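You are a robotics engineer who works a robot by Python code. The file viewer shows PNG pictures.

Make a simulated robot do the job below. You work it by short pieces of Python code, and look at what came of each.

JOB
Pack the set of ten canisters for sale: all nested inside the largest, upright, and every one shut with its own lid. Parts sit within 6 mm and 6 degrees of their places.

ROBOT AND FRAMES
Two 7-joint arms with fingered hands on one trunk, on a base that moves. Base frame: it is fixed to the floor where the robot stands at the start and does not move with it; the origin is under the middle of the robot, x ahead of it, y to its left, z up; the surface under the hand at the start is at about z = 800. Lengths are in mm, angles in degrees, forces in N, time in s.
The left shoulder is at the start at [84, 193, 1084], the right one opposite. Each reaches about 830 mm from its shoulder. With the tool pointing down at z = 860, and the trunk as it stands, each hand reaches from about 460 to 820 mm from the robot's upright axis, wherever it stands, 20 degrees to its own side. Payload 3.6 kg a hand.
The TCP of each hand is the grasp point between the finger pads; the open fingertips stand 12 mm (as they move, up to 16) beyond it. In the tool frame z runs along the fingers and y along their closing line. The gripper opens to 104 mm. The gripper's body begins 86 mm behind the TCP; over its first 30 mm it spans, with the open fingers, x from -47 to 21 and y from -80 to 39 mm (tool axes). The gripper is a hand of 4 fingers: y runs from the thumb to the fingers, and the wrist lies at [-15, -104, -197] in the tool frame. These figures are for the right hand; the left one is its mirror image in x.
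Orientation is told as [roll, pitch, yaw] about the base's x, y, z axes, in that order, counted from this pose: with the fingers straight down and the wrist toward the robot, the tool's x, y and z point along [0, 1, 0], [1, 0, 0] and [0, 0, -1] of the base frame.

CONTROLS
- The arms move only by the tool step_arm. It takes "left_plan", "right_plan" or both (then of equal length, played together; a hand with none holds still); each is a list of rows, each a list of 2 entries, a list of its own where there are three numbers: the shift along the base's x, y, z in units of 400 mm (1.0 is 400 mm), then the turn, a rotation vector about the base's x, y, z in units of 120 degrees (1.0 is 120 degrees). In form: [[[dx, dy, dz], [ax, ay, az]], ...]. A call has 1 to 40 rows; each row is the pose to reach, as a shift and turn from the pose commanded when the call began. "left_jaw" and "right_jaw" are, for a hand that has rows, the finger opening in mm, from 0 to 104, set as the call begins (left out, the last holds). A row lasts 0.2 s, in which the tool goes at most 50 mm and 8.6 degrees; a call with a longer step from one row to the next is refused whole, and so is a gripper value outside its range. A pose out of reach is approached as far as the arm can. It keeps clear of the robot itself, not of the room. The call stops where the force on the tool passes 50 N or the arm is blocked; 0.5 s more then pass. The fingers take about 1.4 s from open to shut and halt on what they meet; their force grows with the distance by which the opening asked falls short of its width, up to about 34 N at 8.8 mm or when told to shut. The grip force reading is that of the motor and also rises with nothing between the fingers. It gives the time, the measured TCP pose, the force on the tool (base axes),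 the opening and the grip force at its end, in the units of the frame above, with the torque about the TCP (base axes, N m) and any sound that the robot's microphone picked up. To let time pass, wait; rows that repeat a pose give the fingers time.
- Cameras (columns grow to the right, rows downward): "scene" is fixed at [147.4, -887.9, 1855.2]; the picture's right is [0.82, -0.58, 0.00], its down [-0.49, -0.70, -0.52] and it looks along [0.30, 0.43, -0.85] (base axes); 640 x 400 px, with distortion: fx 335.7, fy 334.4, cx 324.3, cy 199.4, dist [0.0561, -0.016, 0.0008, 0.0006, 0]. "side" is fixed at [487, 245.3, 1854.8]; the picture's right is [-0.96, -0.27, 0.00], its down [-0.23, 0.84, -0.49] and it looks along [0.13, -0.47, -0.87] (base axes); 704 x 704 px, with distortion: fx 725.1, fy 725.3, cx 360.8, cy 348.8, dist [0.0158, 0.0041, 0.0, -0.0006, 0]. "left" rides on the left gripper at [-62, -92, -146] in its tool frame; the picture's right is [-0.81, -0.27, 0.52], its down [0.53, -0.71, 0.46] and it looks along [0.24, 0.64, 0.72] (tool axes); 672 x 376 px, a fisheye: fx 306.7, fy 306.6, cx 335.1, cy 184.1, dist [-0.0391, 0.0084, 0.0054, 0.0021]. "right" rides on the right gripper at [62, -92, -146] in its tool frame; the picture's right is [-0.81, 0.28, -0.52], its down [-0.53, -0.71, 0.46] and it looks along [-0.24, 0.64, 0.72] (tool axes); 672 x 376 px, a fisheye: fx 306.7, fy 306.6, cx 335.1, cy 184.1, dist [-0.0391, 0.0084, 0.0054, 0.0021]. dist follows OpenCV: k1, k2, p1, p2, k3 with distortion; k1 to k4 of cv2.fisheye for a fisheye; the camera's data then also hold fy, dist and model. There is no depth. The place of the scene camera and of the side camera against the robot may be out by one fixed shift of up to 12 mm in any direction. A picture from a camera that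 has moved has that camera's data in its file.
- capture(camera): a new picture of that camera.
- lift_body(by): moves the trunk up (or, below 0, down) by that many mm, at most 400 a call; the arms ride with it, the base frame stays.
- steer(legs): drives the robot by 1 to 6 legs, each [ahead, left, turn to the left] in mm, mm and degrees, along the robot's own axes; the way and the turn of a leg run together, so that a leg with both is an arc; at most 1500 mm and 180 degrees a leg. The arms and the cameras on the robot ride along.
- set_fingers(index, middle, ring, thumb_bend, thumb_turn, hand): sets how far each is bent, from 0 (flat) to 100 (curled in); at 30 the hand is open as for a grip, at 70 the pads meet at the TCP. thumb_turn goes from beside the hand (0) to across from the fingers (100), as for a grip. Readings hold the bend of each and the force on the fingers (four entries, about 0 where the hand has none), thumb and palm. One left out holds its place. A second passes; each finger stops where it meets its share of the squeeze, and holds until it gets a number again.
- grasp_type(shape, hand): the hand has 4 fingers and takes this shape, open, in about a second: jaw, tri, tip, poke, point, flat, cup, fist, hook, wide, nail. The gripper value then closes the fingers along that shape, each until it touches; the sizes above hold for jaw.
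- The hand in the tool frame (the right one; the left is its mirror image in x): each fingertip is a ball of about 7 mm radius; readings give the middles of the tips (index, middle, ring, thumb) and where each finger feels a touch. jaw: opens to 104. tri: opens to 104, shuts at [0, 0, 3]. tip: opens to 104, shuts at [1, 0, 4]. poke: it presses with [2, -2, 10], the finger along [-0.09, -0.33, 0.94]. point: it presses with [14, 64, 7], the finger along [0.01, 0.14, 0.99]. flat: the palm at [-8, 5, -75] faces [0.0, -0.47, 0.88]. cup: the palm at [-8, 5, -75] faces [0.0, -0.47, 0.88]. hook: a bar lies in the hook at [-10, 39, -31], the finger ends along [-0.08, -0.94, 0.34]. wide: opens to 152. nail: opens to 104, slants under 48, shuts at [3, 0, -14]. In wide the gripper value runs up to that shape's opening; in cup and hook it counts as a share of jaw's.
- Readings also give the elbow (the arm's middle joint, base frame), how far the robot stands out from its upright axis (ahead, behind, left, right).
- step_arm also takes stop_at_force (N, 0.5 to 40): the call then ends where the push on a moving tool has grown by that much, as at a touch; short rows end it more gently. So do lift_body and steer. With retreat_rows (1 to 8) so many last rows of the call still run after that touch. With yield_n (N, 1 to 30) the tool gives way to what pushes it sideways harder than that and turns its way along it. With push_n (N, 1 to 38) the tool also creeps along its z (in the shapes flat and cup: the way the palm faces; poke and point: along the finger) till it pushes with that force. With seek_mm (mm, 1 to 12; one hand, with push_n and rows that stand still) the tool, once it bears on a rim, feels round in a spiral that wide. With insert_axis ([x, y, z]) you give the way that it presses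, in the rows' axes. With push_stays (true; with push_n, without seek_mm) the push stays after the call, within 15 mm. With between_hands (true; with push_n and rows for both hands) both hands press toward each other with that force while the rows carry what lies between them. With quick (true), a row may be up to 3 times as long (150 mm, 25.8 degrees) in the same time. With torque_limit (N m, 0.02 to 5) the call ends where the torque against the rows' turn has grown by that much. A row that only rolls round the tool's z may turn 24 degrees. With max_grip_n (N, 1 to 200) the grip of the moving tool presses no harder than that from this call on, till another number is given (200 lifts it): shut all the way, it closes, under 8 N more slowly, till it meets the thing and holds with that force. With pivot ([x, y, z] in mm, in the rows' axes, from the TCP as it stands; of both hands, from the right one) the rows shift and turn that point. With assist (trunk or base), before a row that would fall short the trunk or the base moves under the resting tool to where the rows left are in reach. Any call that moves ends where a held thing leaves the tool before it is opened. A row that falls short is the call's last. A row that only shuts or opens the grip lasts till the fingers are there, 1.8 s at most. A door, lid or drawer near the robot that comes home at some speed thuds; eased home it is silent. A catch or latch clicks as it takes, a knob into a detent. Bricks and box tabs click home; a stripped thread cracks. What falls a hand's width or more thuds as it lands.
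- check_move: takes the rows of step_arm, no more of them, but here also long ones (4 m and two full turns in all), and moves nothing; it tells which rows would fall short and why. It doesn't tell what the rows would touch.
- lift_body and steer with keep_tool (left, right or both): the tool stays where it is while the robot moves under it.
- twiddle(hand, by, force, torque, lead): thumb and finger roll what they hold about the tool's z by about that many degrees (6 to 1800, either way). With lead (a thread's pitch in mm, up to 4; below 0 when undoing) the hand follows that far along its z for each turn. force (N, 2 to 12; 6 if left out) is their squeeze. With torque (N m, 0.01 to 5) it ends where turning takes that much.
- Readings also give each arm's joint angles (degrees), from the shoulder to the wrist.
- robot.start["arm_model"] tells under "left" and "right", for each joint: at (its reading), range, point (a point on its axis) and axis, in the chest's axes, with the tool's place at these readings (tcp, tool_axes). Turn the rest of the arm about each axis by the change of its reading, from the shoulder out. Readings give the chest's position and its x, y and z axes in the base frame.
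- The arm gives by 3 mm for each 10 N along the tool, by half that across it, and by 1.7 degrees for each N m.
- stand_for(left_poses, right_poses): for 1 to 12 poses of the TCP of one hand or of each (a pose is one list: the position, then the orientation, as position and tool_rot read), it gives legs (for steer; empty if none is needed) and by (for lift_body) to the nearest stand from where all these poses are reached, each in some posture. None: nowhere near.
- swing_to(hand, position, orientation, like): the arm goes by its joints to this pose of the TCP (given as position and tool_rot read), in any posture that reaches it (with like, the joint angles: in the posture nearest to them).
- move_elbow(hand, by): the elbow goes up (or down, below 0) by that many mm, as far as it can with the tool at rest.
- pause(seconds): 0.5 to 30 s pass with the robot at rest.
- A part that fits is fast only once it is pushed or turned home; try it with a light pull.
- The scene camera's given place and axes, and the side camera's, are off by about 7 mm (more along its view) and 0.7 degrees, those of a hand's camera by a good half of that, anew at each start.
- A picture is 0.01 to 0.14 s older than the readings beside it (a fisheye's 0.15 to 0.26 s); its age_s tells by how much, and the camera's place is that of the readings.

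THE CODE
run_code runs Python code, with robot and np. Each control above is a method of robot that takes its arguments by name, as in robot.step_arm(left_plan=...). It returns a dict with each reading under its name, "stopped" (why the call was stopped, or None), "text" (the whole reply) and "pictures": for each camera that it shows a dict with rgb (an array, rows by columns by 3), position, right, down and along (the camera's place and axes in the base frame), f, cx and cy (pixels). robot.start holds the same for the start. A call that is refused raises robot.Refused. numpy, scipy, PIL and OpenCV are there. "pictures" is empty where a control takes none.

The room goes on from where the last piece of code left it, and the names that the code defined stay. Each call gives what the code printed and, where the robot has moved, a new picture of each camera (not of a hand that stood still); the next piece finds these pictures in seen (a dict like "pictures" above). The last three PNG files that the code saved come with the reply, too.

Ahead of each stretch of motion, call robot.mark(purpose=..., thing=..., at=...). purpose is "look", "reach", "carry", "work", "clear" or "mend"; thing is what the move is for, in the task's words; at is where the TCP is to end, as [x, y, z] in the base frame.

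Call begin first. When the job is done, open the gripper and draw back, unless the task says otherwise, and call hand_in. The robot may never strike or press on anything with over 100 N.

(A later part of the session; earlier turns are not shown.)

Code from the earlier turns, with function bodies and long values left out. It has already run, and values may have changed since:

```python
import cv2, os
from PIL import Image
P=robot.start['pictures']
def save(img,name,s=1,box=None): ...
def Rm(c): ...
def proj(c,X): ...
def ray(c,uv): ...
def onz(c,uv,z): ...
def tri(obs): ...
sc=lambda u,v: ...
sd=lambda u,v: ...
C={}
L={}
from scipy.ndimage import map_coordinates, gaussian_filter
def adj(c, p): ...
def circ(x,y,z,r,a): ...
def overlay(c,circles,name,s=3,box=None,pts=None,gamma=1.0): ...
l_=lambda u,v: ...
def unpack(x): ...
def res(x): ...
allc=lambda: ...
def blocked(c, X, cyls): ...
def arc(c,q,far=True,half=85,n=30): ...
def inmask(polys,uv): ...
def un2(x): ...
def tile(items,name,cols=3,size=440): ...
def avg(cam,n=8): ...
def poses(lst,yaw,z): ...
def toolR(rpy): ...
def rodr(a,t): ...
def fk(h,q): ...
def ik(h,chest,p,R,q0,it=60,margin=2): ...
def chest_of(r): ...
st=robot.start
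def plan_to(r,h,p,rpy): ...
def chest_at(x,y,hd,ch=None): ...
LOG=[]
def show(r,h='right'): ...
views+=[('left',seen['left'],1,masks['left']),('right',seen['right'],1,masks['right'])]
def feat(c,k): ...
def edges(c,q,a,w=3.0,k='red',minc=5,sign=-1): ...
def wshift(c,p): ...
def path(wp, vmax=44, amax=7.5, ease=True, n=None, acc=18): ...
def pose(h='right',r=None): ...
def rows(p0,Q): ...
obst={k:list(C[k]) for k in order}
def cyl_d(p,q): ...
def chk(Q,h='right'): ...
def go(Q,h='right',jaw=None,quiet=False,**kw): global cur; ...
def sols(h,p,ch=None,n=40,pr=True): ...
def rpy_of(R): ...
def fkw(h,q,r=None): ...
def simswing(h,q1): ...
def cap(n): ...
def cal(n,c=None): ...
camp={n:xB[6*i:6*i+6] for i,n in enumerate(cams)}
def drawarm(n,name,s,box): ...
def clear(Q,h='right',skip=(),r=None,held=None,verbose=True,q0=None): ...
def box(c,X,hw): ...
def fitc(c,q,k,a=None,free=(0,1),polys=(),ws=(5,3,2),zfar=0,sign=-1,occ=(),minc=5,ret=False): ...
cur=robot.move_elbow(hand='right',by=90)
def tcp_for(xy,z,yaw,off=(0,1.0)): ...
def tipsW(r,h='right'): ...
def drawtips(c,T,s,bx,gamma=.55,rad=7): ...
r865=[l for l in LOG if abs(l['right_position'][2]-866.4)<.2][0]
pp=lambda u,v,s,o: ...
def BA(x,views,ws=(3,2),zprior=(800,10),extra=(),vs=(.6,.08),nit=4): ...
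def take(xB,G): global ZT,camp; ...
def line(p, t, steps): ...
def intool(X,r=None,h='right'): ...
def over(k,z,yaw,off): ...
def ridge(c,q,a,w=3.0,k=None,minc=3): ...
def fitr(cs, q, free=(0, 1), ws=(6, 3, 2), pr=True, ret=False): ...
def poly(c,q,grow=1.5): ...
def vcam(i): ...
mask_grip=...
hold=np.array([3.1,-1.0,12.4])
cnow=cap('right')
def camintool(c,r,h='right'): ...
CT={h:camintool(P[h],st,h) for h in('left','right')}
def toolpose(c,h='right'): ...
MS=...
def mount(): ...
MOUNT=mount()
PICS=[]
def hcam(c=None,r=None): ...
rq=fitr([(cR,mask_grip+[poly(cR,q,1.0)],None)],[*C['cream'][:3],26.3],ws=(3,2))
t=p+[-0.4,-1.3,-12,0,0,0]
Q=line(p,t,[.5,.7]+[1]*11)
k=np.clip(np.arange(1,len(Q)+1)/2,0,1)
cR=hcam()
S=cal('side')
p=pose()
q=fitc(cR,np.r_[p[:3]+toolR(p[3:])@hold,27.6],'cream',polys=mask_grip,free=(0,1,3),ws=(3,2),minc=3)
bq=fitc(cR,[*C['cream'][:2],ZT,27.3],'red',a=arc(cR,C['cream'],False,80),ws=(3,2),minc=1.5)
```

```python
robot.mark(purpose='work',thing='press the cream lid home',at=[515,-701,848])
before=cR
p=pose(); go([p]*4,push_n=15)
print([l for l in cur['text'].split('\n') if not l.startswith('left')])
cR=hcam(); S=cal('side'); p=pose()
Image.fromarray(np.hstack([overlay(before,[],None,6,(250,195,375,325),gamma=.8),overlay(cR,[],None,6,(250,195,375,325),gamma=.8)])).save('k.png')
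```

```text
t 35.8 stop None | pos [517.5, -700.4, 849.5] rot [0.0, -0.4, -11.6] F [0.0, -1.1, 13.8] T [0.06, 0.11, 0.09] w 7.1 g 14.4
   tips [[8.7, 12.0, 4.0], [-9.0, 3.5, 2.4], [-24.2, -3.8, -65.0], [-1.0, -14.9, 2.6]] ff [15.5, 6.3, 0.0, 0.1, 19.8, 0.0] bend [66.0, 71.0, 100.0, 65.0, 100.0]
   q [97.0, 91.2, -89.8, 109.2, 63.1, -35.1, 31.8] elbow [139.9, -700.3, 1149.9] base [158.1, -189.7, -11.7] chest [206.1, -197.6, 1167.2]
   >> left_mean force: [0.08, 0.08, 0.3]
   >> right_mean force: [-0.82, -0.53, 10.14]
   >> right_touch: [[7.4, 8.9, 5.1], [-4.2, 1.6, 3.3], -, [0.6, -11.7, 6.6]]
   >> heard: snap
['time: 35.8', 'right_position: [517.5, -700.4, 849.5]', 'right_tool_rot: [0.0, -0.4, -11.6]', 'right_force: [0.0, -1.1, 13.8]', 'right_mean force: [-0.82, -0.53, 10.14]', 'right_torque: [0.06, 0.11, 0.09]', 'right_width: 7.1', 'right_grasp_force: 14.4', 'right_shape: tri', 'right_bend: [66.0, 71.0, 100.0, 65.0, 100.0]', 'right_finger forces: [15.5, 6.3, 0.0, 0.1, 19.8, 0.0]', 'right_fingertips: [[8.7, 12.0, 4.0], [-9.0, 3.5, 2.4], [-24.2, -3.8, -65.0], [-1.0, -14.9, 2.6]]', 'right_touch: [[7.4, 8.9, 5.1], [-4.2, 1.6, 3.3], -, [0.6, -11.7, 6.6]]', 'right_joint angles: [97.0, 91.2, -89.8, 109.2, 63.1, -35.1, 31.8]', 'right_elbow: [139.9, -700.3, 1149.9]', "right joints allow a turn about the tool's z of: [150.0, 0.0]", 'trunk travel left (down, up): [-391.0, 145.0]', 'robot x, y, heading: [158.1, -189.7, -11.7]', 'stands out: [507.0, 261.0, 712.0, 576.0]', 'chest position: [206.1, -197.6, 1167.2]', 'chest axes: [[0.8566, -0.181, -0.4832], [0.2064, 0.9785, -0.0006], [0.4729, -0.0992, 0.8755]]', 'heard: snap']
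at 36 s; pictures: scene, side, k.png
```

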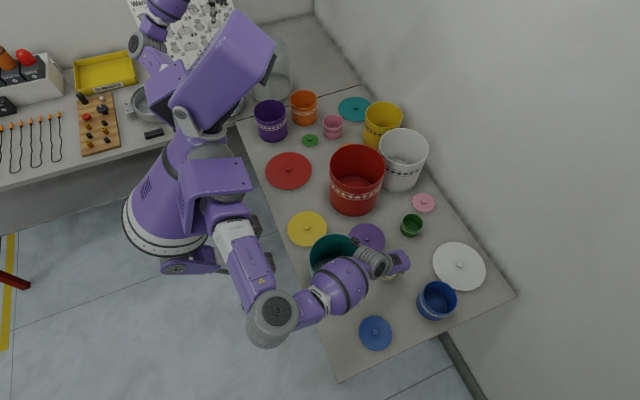

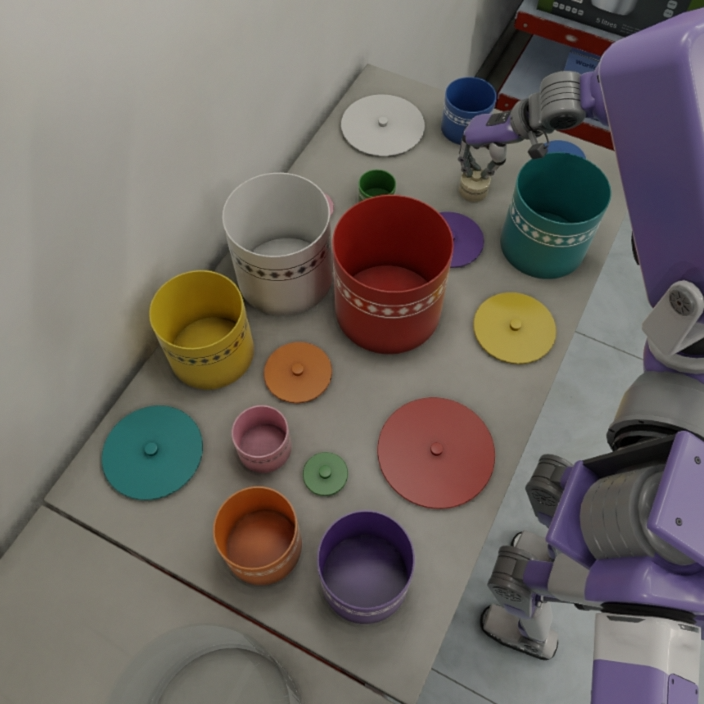

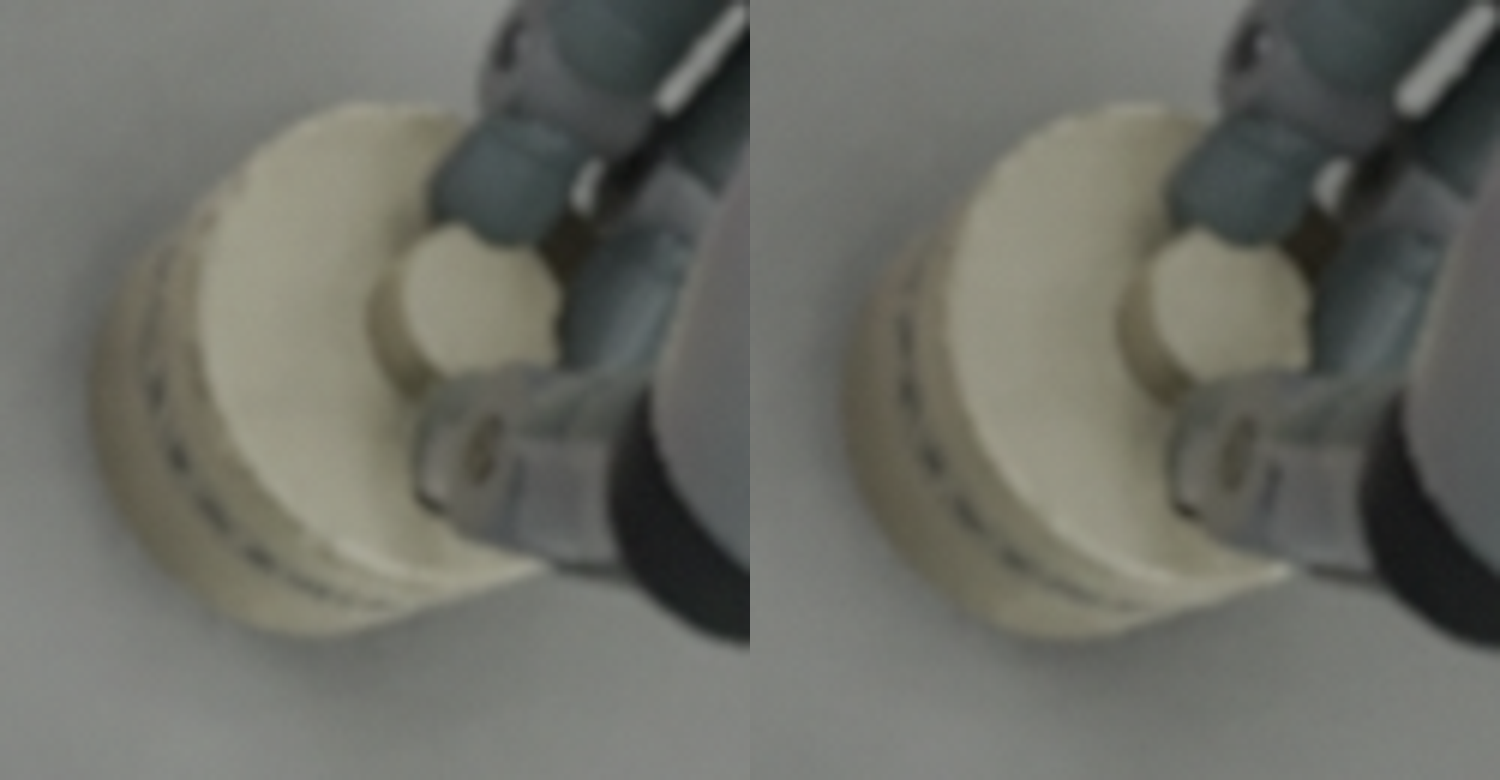

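```python
robot.mark(purpose='carry',thing='shut cream canister, into the green one',at=[685,-628,853])
p=pose(); go([p+[0,0,z,0,0,0] for z in(4,9,15,20)])
cR=hcam(); S=cal('side'); p=pose()
q=fitc(cR,np.r_[p[:3]+toolR(p[3:])@hold,27.6],'cream',polys=mask_grip,free=(0,1,3),ws=(3,2),minc=3); print(intool(q))
bq=fitc(cR,[q[0],q[1],q[2]-34.5,27.3],'red',a=arc(cR,q,False,80),ws=(3,2),minc=1.5); print(intool(bq))
Image.fromarray(np.hstack([overlay(cR,[q,bq],None,6,(250,195,375,325),gamma=.8),overlay(S,[],None,13,(445,150,505,210),gamma=.8)])).save('k.png')
```

```text
t 36.8 stop None | pos [515.7, -701.2, 861.1] rot [-0.4, -0.2, -11.9] F [0.7, 0.2, -0.5] T [0.0, -0.03, -0.01] w 7.0 g 9.7
   tips [[9.1, 11.7, 3.2], [-9.0, 3.5, 3.1], [-24.2, -3.8, -65.0], [-0.2, -13.8, 3.3]] ff [9.7, 1.7, 0.0, 0.0, 8.9, 0.0] bend [66.0, 71.0, 100.0, 65.0, 100.0]
   q [97.7, 92.2, -88.2, 110.8, 63.6, -37.8, 31.9] elbow [137.7, -698.4, 1147.6] base [158.1, -189.7, -11.7] chest [207.2, -199.3, 1167.4]
   >> right_touch: [[8.3, 8.7, 4.6], [-3.2, 1.5, 4.4], -, [2.5, -9.0, 4.3]]
  fit cream [516.78, -697.08, 848.68, 27.73] n 34 res 0.19
[ 4.3  0.2 12.4]
  fit red [517.63, -697.55, 814.18, 27.3] n 30 res 0.23
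[ 4.3  1.  46.9]
at 37 s; pictures: scene, right, side, k.png
```

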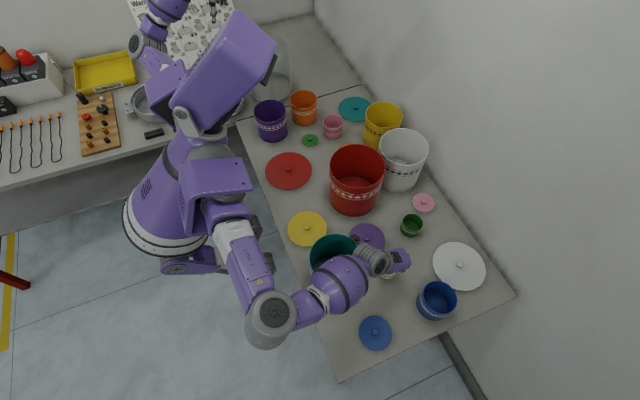

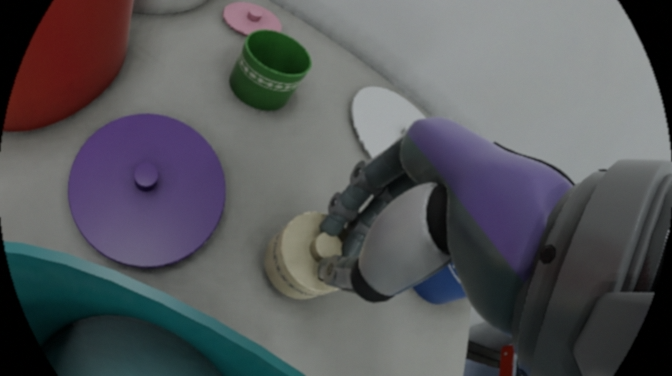

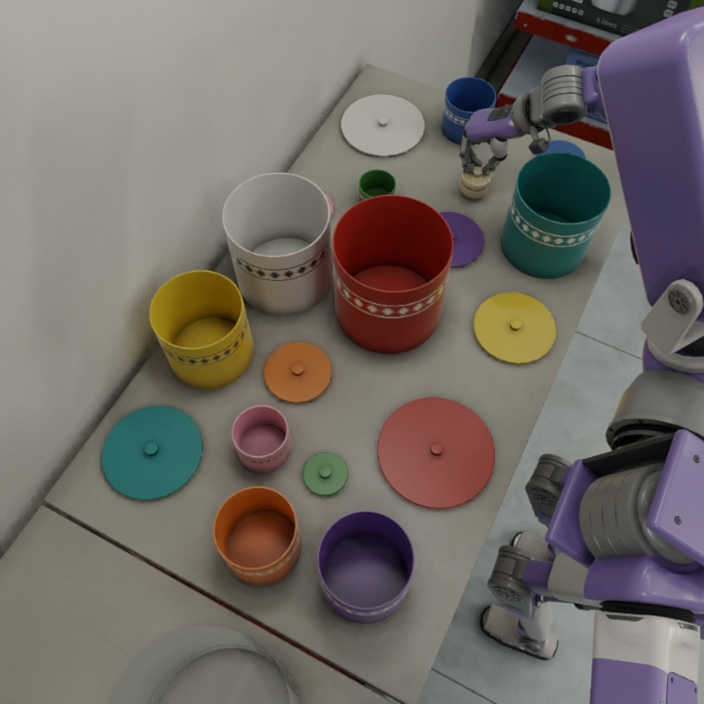

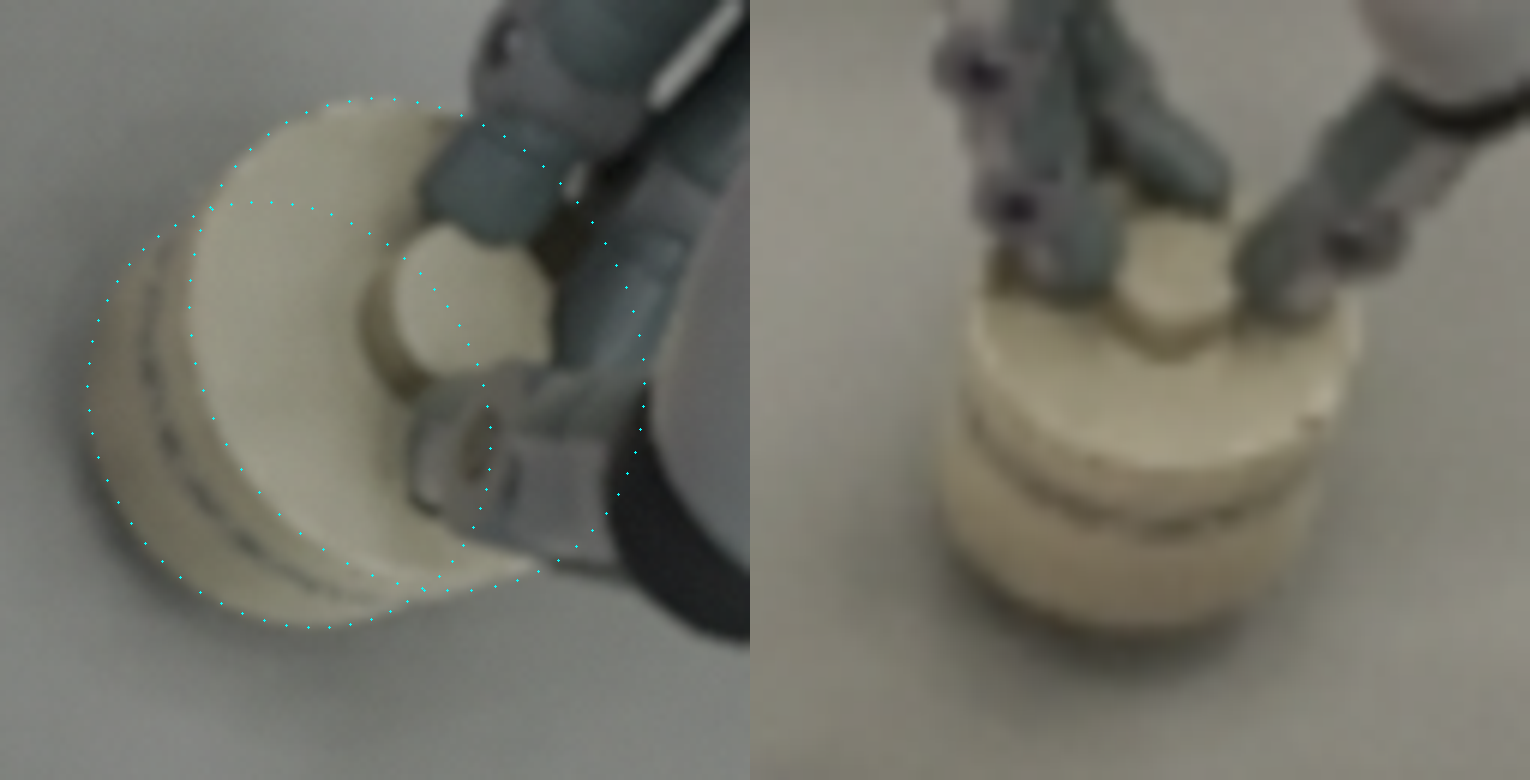

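```python
hold=np.array([4.0,0.7,12.4]); del obst['cream']
p=pose(); t=over('green',C['green'][2]+47+22,-12,hold)
Q=path([p,p+[15,6,50,0,0,0],t+[-35,-15,10,0,0,0],t],acc=14); clear(Q,held=(28,47)); clear(np.vstack([Q,[t-[0,0,69,0,0,0]]]),skip=['green']); chk(Q)
go(Q)
cR=hcam(); S=cal('side'); p=pose()
q=fitc(cR,np.r_[p[:3]+toolR(p[3:])@hold,27.6],'cream',polys=mask_grip,free=(0,1,3),ws=(3,2),minc=3); print(intool(q))
bq=np.r_[q[:2],q[2]-34.5,27.3]
def hull(c,qs,grow=1.5): return [tuple(u) for u in cv2.convexHull(np.array(sum([poly(c,q,grow) for q in qs],[]),np.float32))[:,0]]
rq=fitr([(cR,mask_grip+[hull(cR,[q,bq])],None)],C['green'],ws=(3,2)); print(np.array(C['green']))
gb=fitc(cR,[*C['green'][:2],ZT,34],'green',a=arc(cR,C['green'],False,80),ws=(3,2))
for k in('purple','pink'): fitc(cR,L[k],k,polys=mask_grip); print(np.array(L[k]))
Image.fromarray(np.hstack([overlay(cR,[q,bq,list(rq)+[(255,0,0)],gb],None,5,(215,195,375,345),gamma=.7),overlay(S,[q,bq,C['green']],None,10,(345,140,415,215),gamma=.8)])).save('k.png')
```

```text
rows 8 ikerr 0.2 {'hand': (37, 'teal', 0), 'fore': (66, 'teal', 0), 'upper': (126, 'teal', 7), 'held': (22, 'green', 7)} q [107.  62. -80.  92.  63. -58.  36.] elbow [ 296. -683. 1126.]
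rows 9 ikerr 0.2 {'fore': (55, 'teal', 8), 'upper': (107, 'teal', 8), 'hand': (36, 'red', 8)} q [100.  60. -83.  89.  58. -49.  39.] elbow [ 300. -678. 1103.]
check: every row is in reach
t 39.1 stop None | pos [685.3, -629.6, 922.3] rot [0.4, 0.1, -12.0] F [0.1, -0.4, -0.2] T [0.0, 0.03, 0.0] w 6.6 g 9.8
   tips [[9.1, 11.7, 3.2], [-9.2, 3.9, 3.9], [-24.2, -3.8, -65.0], [-0.2, -13.8, 3.3]] ff [9.3, 2.1, 0.0, 0.1, 8.6, 0.0] bend [66.0, 71.0, 100.0, 65.0, 100.0]
   q [106.4, 62.0, -79.7, 91.9, 64.0, -57.8, 35.6] elbow [295.8, -682.9, 1128.5] base [158.1, -189.7, -11.7] chest [207.1, -199.3, 1167.7]
   >> right_touch: [[8.3, 9.8, 4.6], [-4.2, 1.9, 3.4], -, [1.6, -8.6, 3.7]]
  fit cream [686.35, -626.26, 909.93, 28.12] n 33 res 0.15
[ 3.4  0.3 12.4]
  rim [685.41, -624.02, 852.72, 33.43] n [11] res 0.05
[ 685.4 -624.7  852.7   33.4]
  fit green [686.33, -621.83, 803.55, 34.0] n 2 res 0.00
  fit purple [536.21, -571.52, 807.86, 61.87] n 16 res 0.10
[ 535.6 -572.3  807.9   61.9]
  fit pink [796.71, -573.13, 807.86, 40.84] n 72 res 0.38
[ 796.7 -574.1  807.9   40.8]
at 39 s; pictures: scene, right, side, k.png
```

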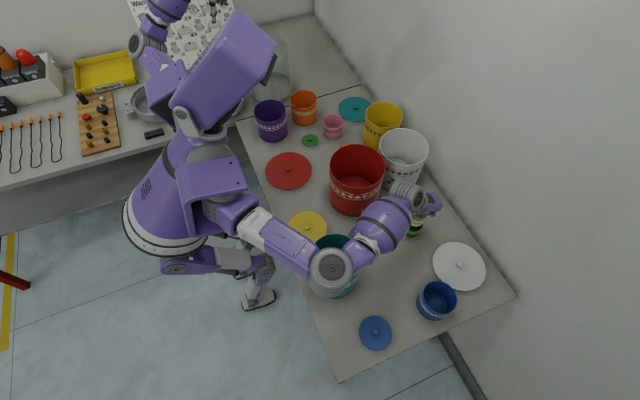

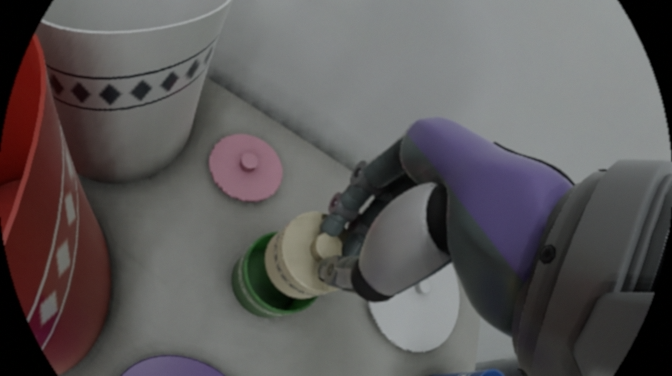

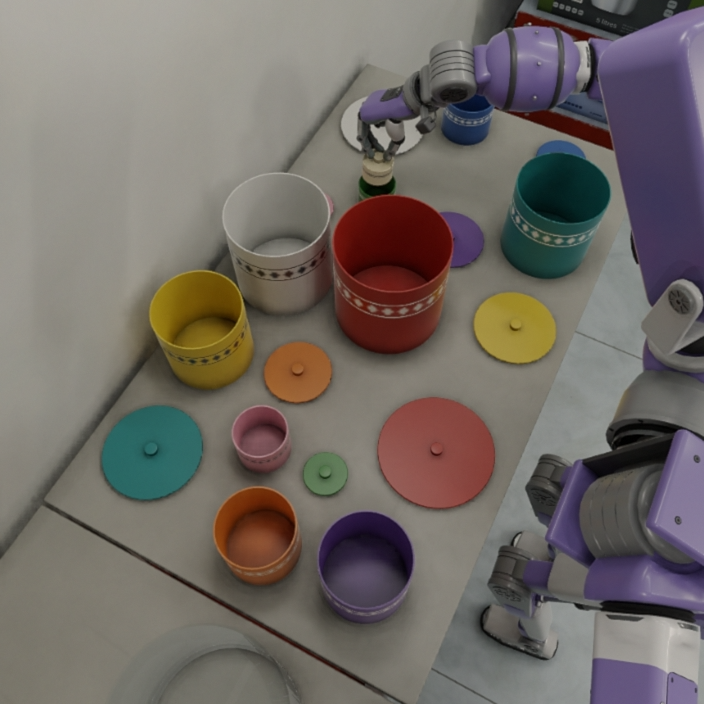

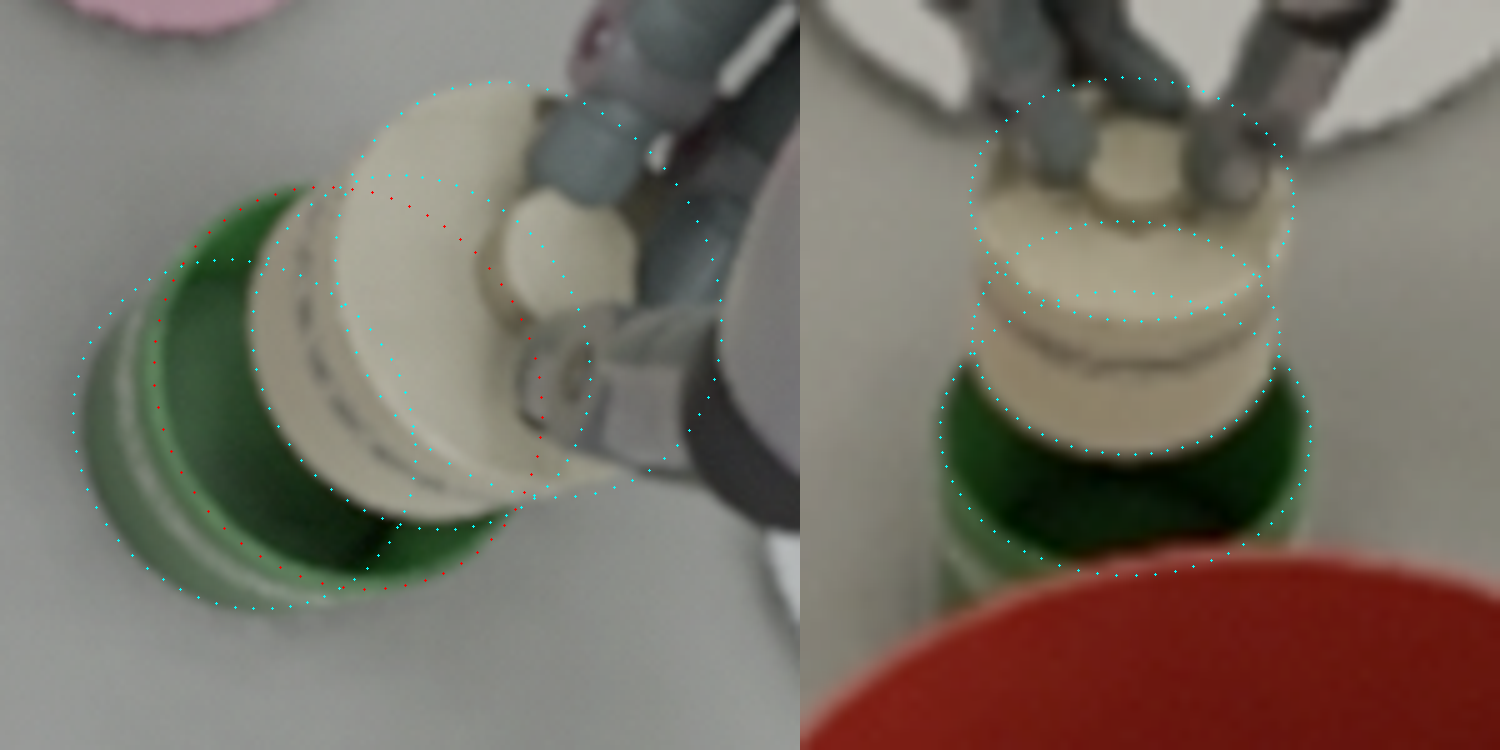

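```python
def lower(dxy,zc,force=2.5,extra=5,fast=5.0,**kw):
    # from the hover straight down to the expected contact height zc, slowing for the last mm
    p=pose(); D=p[2]-zc; st=[]; left=D-4
    while left>0.5:
        s=min(fast,max(1.5,left/2.5),left); st.append(s); left-=s
    st+=[1.2]*int((4+extra)/1.2); z=np.cumsum(st); Q=np.tile(p,(len(z),1)); Q[:,2]-=z
    k=np.clip(np.arange(1,len(z)+1)/2,0,1); Q[:,0]+=k*dxy[0];Q[:,1]+=k*dxy[1]
    assert len(Q)<=40,len(Q)
    return go(Q,stop_at_force=force,**kw)
lower([-1.2,1.8],853)
cR=hcam(); S=cal('side'); p=pose()
q=fitc(cR,np.r_[p[:3]+toolR(p[3:])@hold,27.6],'cream',polys=mask_grip,free=(0,1,3),ws=(3,2),minc=3); print(intool(q))
rq=fitr([(cR,mask_grip,None)],C['green'],ws=(3,2))
Image.fromarray(np.hstack([overlay(cR,[q,list(rq)+[(255,0,0)]],None,5,(230,175,390,325),gamma=.7),overlay(S,[],None,10,(345,140,415,215),gamma=.8)])).save('k.png')
```

```text
t 44.1 stop stopped in row 23 (right hand): the force on the tool changed by as much as was asked; the commanded pose now lies on the row's line, as far along as the tool got | pos [682.3, -627.3, 852.2] rot [0.4, 0.1, -12.0] F [0.6, 1.6, 1.2] T [-0.04, 0.01, -0.01] w 6.9 g 11.8
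   tips [[9.1, 11.7, 3.2], [-8.7, 3.8, 2.6], [-24.2, -3.8, -65.0], [-0.2, -13.8, 3.3]] ff [10.3, 2.2, 0.1, 0.0, 10.5, 0.1] bend [65.0, 71.0, 100.0, 65.0, 100.0]
   q [100.1, 60.4, -83.3, 89.3, 58.4, -49.0, 39.4] elbow [295.0, -679.1, 1102.4] base [158.1, -189.7, -11.7] chest [208.4, -199.6, 1167.9]
   >> right_touch: [[7.5, 8.7, 4.5], [-3.5, 1.9, 2.4], -, [0.5, -9.0, 3.5]]
  fit cream [684.41, -623.63, 839.83, 26.52] n 31 res 0.22
[ 3.9  1.3 12.4]
  rim [684.83, -628.07, 852.72, 33.43] n [3] res 0.10
at 44 s; pictures: scene, right, side, k.png
```

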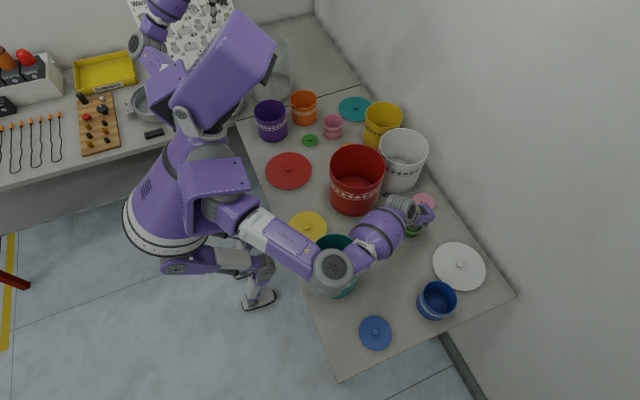

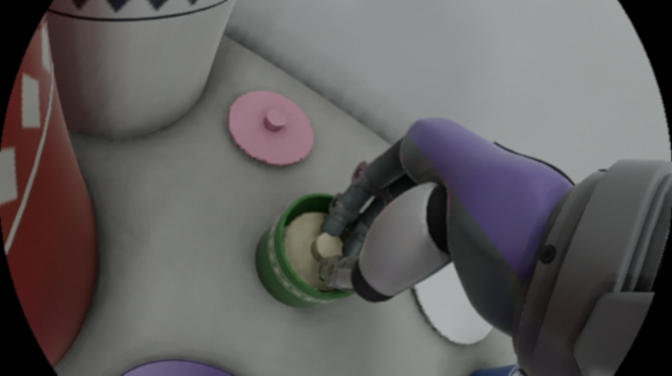

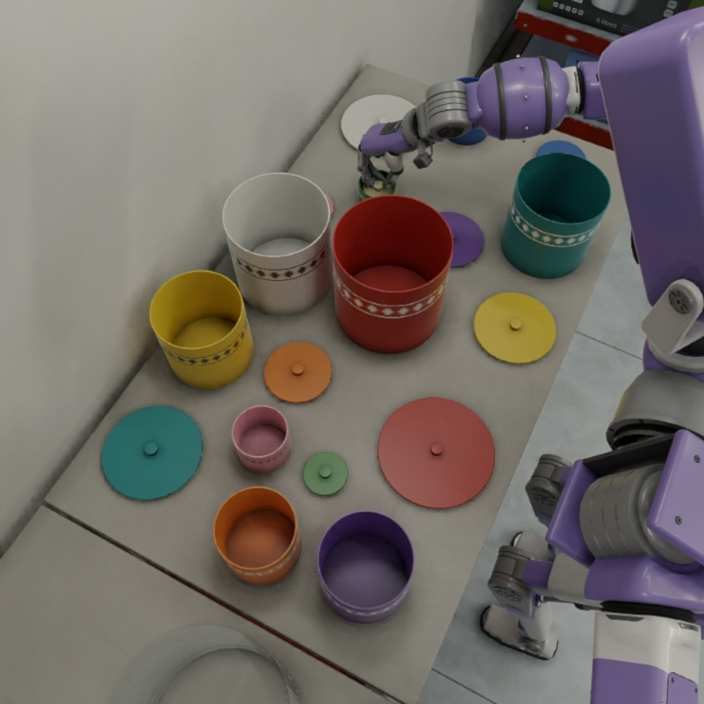

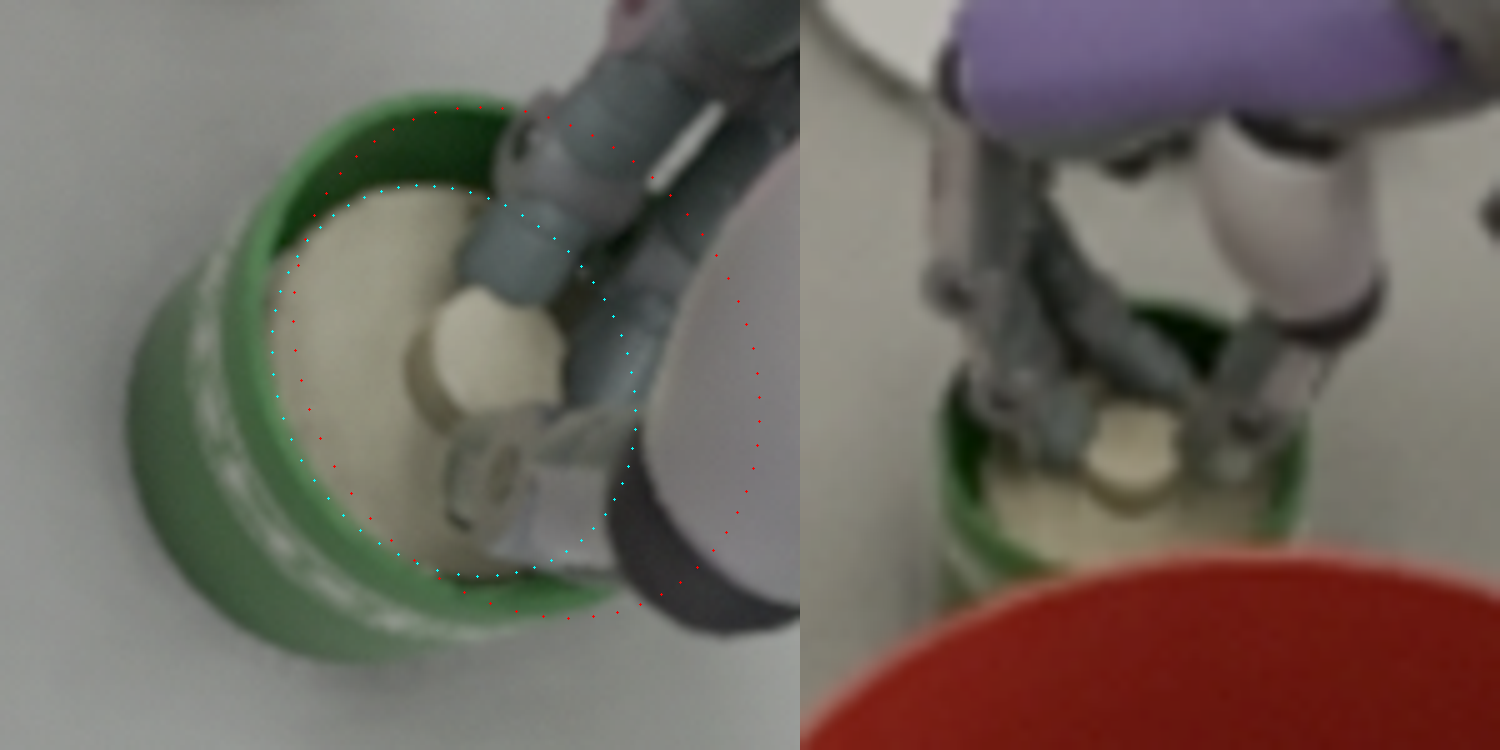

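```python
def feat(c,k):
    key={'white':'_fL','cream':'_fL','rgb':'_fA'}.get(k,'_fC')
    if key not in c:
        im=c['rgb'].astype(float)
        f=im.mean(2)[...,None]*1.3 if key=='_fL' else im if key=='_fA' else np.stack([im[...,0]-im[...,1],(im[...,0]+im[...,1])*.58-1.16*im[...,2]],-1)
        c[key]=gaussian_filter(f,(.6,.6,0))
    return c[key]
iq=fitc(cR,[*C['green'][:3],32],'rgb',polys=mask_grip,free=(0,1,3),ws=(3,2))
gb=fitc(cR,[*C['green'][:2],ZT,34],'green',a=arc(cR,C['green'],False,80),ws=(4,3,2),free=(0,1,3))
q=np.r_[p[:3]+toolR(p[3:])@np.array([3.5,.6,12.4]),27.6]; print(q)
overlay(cR,[[q[0],q[1],q[2]+8.5,9],list(iq)+[(255,0,0)],gb],'k.png',6,(230,175,390,325),gamma=.7);
```

```text
fit rgb [684.87, -624.83, 852.72, 33.57] n 31 res 0.47
  fit green [685.12, -624.61, 803.55, 34.27] n 1 res 0.00
[ 683.6 -623.9  839.8   27.6]
at 44 s; pictures: k.png
```

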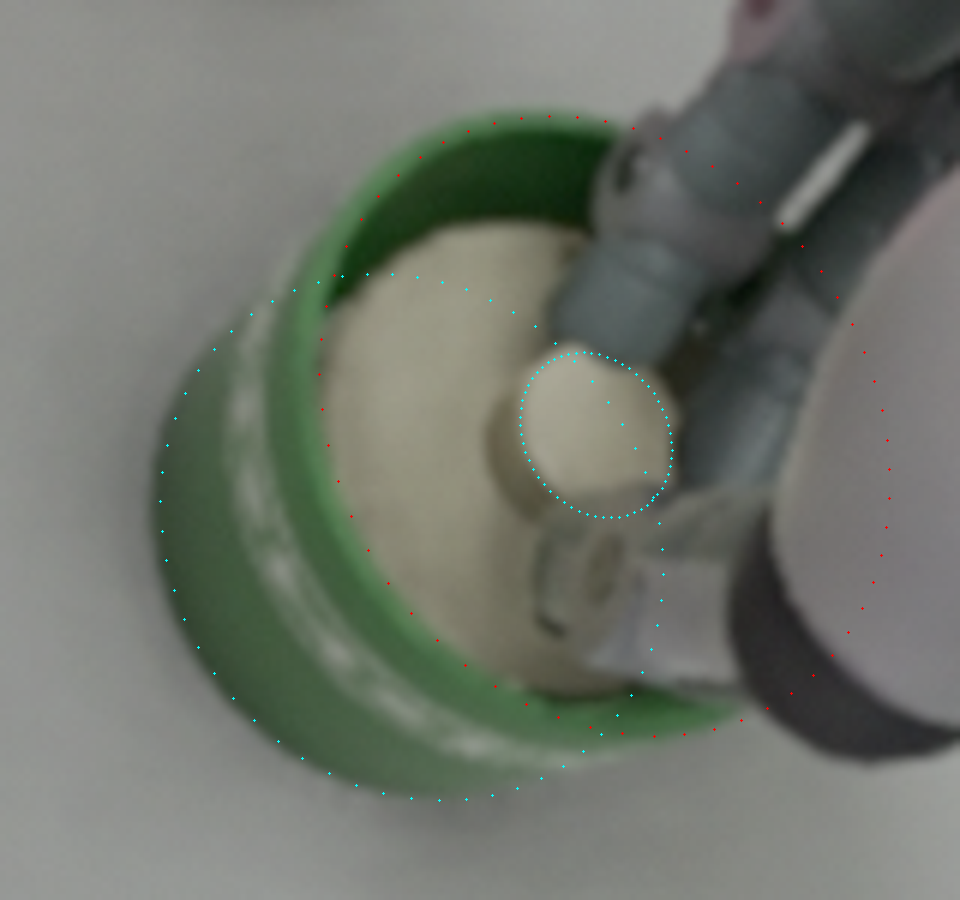

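```python
C['green'][:2]=[685.0,-624.0]
robot.mark(purpose='clear',thing='cream canister in the green one',at=[682,-627,900])
p=pose(); go([p,p,p+[0,0,6,0,0,0],p+[0,0,20,0,0,0],p+[0,0,45,0,0,0]],jaw=20)
p=pose()
for yaw in (-12,5,20):
    t=tcp_for(L['green'],900,yaw,(1,0))
    Q=path([p,[675,-590,1000,0,0,-10],[650,-480,1040,0,0,-8],[635,-300,1040,0,0,yaw/2],[626,-120,980,0,0,yaw],t])
    clear(Q); chk(Q); clear(np.vstack([Q,[t-[0,0,80,0,0,0]]]))
```

```text
t 46.4 stop None | pos [682.4, -626.7, 897.1] rot [0.4, 0.0, -12.0] F [0.1, 0.0, 0.1] T [0.02, 0.01, -0.01] w 21.2 g 0.1
   tips [[9.0, 17.3, 4.3], [-9.4, 17.1, 4.0], [-25.2, -7.1, -55.7], [0.3, -16.2, 3.6]] ff [0.0, 0.1, 0.0, 0.0, 0.1, 0.0] bend [62.0, 62.0, 95.0, 62.0, 100.0]
   q [103.7, 62.0, -80.7, 92.2, 61.5, -54.7, 37.5] elbow [293.0, -681.4, 1117.9] base [158.0, -189.7, -11.7] chest [208.3, -199.6, 1167.9]
rows 18 ikerr 0.2 {'hand': (45, 'red', 9), 'fore': (67, 'red', 17), 'upper': (111, 'red', 17)} q [112. -10. -95.  92.  47. -95. 103.] elbow [ 496. -372. 1121.]
check: every row is in reach
rows 19 ikerr 0.2 {'hand': (9, 'pink', 18), 'fore': (30, 'red', 18), 'upper': (90, 'red', 18)} q [ 105.  -11. -103.   87.   40.  -88.  106.] elbow [ 488. -365. 1079.]
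rows 18 ikerr 0.2 {'hand': (45, 'red', 9), 'fore': (61, 'red', 17), 'upper': (107, 'red', 17)} q [111.  -4. -94.  97.  45. -85.  88.] elbow [ 496. -403. 1115.]
check: every row is in reach
rows 19 ikerr 0.2 {'hand': (5, 'pink', 18), 'fore': (23, 'red', 18), 'upper': (85, 'red', 18)} q [ 104.   -5. -102.   92.   37.  -78.   91.] elbow [ 487. -397. 1073.]
rows 18 ikerr 0.3 {'hand': (45, 'red', 9), 'fore': (55, 'red', 17), 'upper': (104, 'red', 17)} q [110.   0. -93. 100.  46. -76.  73.] elbow [ 493. -427. 1108.]
check: every row is in reach
rows 19 ikerr 0.3 {'hand': (4, 'pink', 18), 'fore': (17, 'red', 18), 'upper': (83, 'red', 18)} q [ 102.   -1. -100.   94.   37.  -69.   75.] elbow [ 483. -422. 1065.]
at 46 s; pictures: scene, right, side
```

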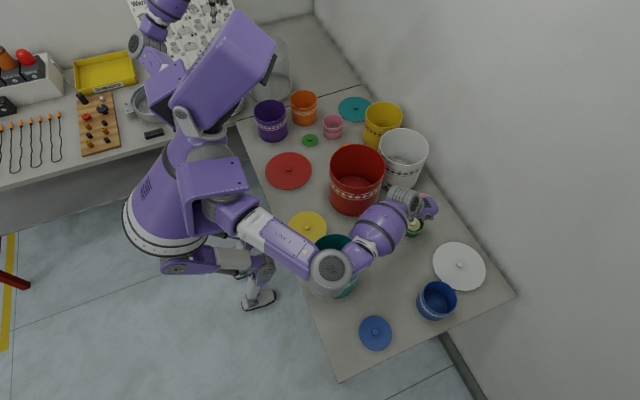

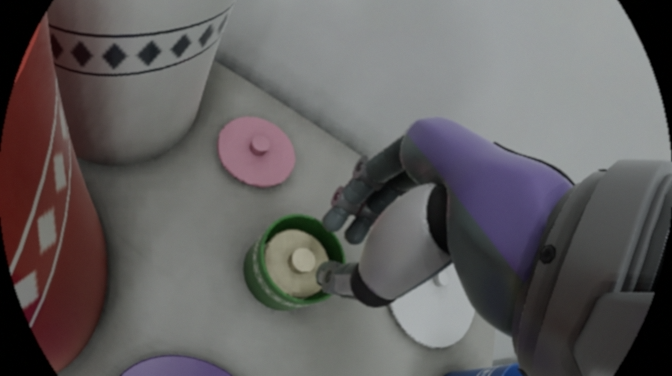

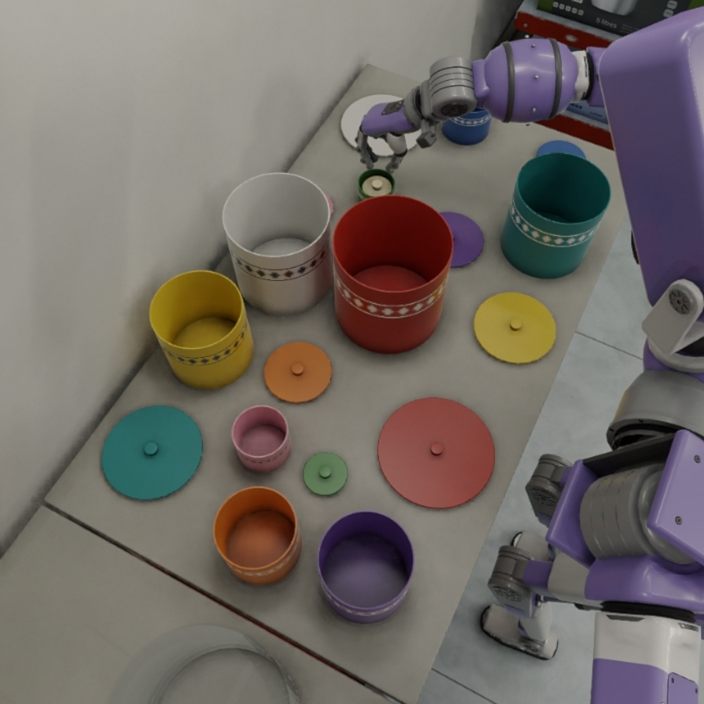

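```python
robot.mark(purpose='reach',thing='green lid',at=[625,-91,820])
cur=robot.grasp_type(shape='tip',hand='right'); show(cur)
yaw=-20; t=tcp_for(L['green'],850,yaw,(1,0))
Q=path([pose(),[675,-590,1000,0,0,-12],[650,-480,1045,0,0,-12],[635,-300,1045,0,0,-14],[624,-115,975,0,0,yaw],t+[0,0,40,0,0,0],t])
clear(Q); chk(Q); clear(np.vstack([Q,[t-[0,0,30,0,0,0]]]))
go(Q,jaw=30)
cR=hcam()
mask_tip=[[(322,215),(355,150),(420,110),(672,150),(672,376),(505,340),(450,275),(385,320),(345,315),(305,298),(312,266),(350,262),(350,240)]]
q=fitc(cR,L['green'],'green',polys=mask_tip,free=(0,1,3)); print(L['green'])
Image.fromarray(drawtips(cR,tipsW(cur)[[0,3]],6,(250,160,420,330),rad=6)).save('k.png')
```

```text
t 47.3 stop None | pos [682.8, -626.8, 896.8] rot [0.4, 0.0, -12.0] F [-0.5, 0.5, -0.5] T [-0.01, 0.0, -0.02] w 100.4 g 0.1
   tips [[0.4, 58.3, 1.5], [-8.8, -3.6, -45.3], [-25.2, -7.1, -55.7], [-0.1, -57.4, 2.5]] ff [0.0, 0.0, 0.0, 0.1, 0.0, 0.0] bend [30.0, 91.0, 95.0, 32.0, 99.0]
   q [103.7, 62.0, -80.7, 92.1, 61.6, -54.7, 37.5] elbow [294.2, -681.2, 1118.0] base [158.1, -189.7, -11.7] chest [208.5, -199.7, 1167.9]
rows 19 ikerr 0.2 {'hand': (17, 'pink', 18), 'fore': (46, 'red', 18), 'upper': (99, 'red', 18)} q [ 108.  -14. -101.   86.   45.  -95.  111.] elbow [ 491. -353. 1096.]
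check: every row is in reach
rows 20 ikerr 0.2 {'hand': (12, 'pink', 19), 'fore': (34, 'red', 19), 'upper': (92, 'red', 19)} q [ 105.  -14. -104.   84.   43.  -92.  112.] elbow [ 487. -350. 1080.]
t 51.6 stop None | pos [622.7, -90.2, 850.1] rot [-0.3, 0.2, -20.1] F [0.0, 0.9, -0.1] T [-0.02, 0.02, 0.0] w 28.1 g 0.1
   tips [[-0.4, 21.9, 4.5], [-9.2, -4.3, -47.1], [-24.6, -6.9, -54.7], [0.1, -23.4, 3.8]] ff [0.0, 0.0, 0.0, 0.1, 0.1, 0.0] bend [58.0, 93.0, 95.0, 60.0, 100.0]
   q [101.1, -12.9, -94.6, 85.7, 37.4, -99.4, 105.1] elbow [483.4, -351.3, 1065.5] base [158.1, -189.7, -11.7] chest [208.5, -199.7, 1167.8]
  fit green [622.84, -89.45, 807.86, 33.8] n 57 res 0.10
[np.float64(625.0899996957771), np.float64(-89.95344685388321), np.float64(807.8581989098741), np.float64(33.83315664610815)]
at 52 s; pictures: scene, right, side, k.png
```

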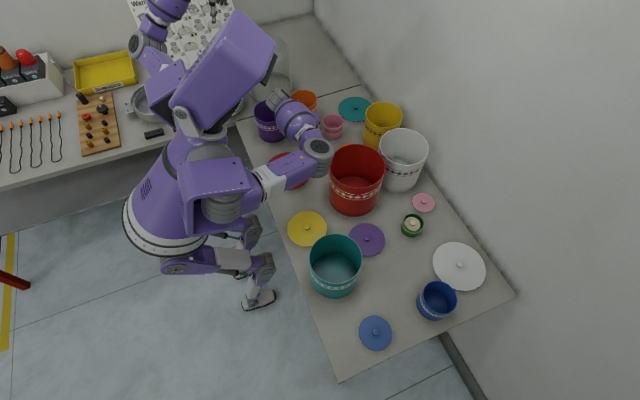

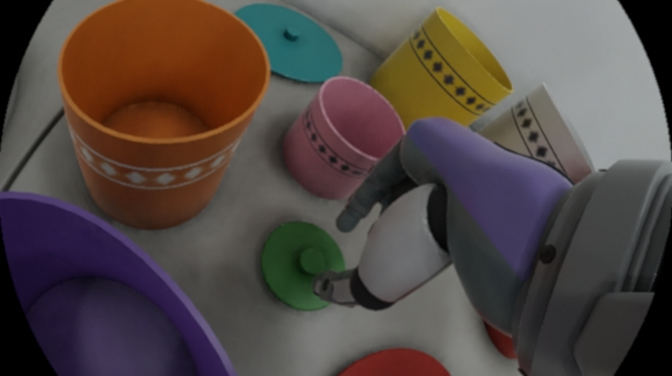

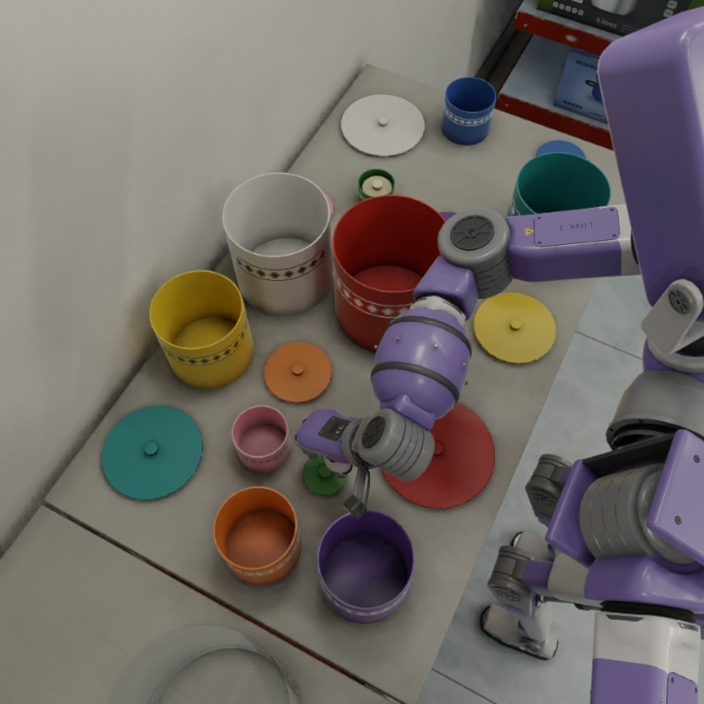

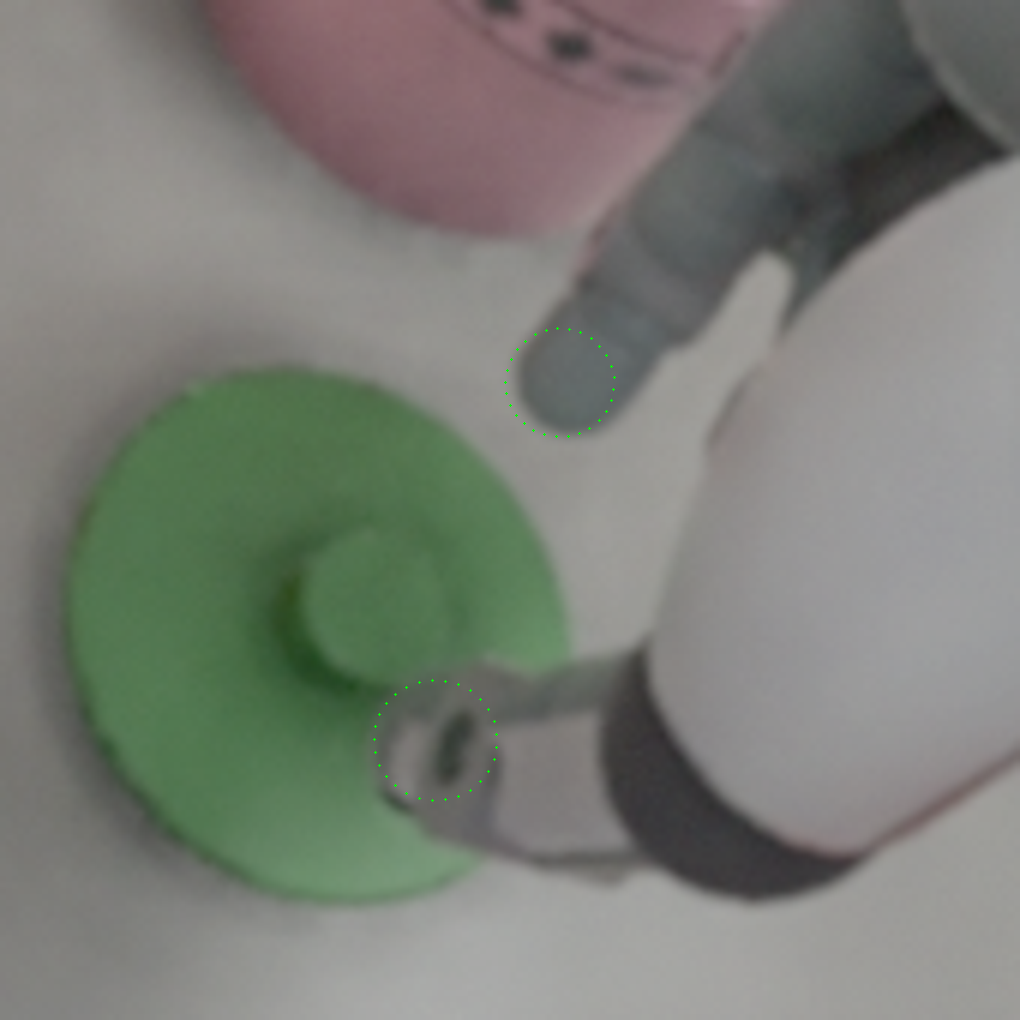

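```python
tq=q.copy(); p=pose()
clear([p]); clear([p-[0,0,z,0,0,0] for z in(10,20,31)])
def elbowgap(qj):
    cp,cR_=chest_of(cur); t,T,pts,ax=fk('right',qj); e=cR_@pts[3]+cp; a=cR_@ax[3]
    u=np.cross(a,[1,0,0]);u/=np.linalg.norm(u);v=np.cross(a,u); th=np.linspace(0,6.283,36)
    X=np.vstack([e+s*a+47*(np.outer(np.cos(th),u)+np.outer(np.sin(th),v)) for s in(-57,-30,0,30,57)])
    return min((round(min(cyl_d(x,o) for x in X)),k) for k,o in obst.items()),X[:,2].min()
qj,e,pts=ik('right',chest_of(cur),p[:3]-[0,0,31],toolR(p[3:]),cur['right_joint angles']); print(elbowgap(cur['right_joint angles']),elbowgap(qj))
```

```text
rows 1 ikerr 0.0 {'hand': (19, 'pink', 0), 'fore': (20, 'red', 0), 'upper': (85, 'red', 0)} q [ 101.  -13.  -95.   86.   37. -100.  105.] elbow [ 483. -354. 1064.]
rows 3 ikerr 0.1 {'hand': (13, 'pink', 2), 'fore': (12, 'red', 2), 'upper': (81, 'red', 2)} q [ 98. -13. -97.  84.  35. -97. 106.] elbow [ 477. -352. 1050.]
((18, 'red'), np.float64(996.5112343073758)) ((23, 'red'), np.float64(980.2772083766572))
at 52 s; pictures: none, as the robot has not moved
```

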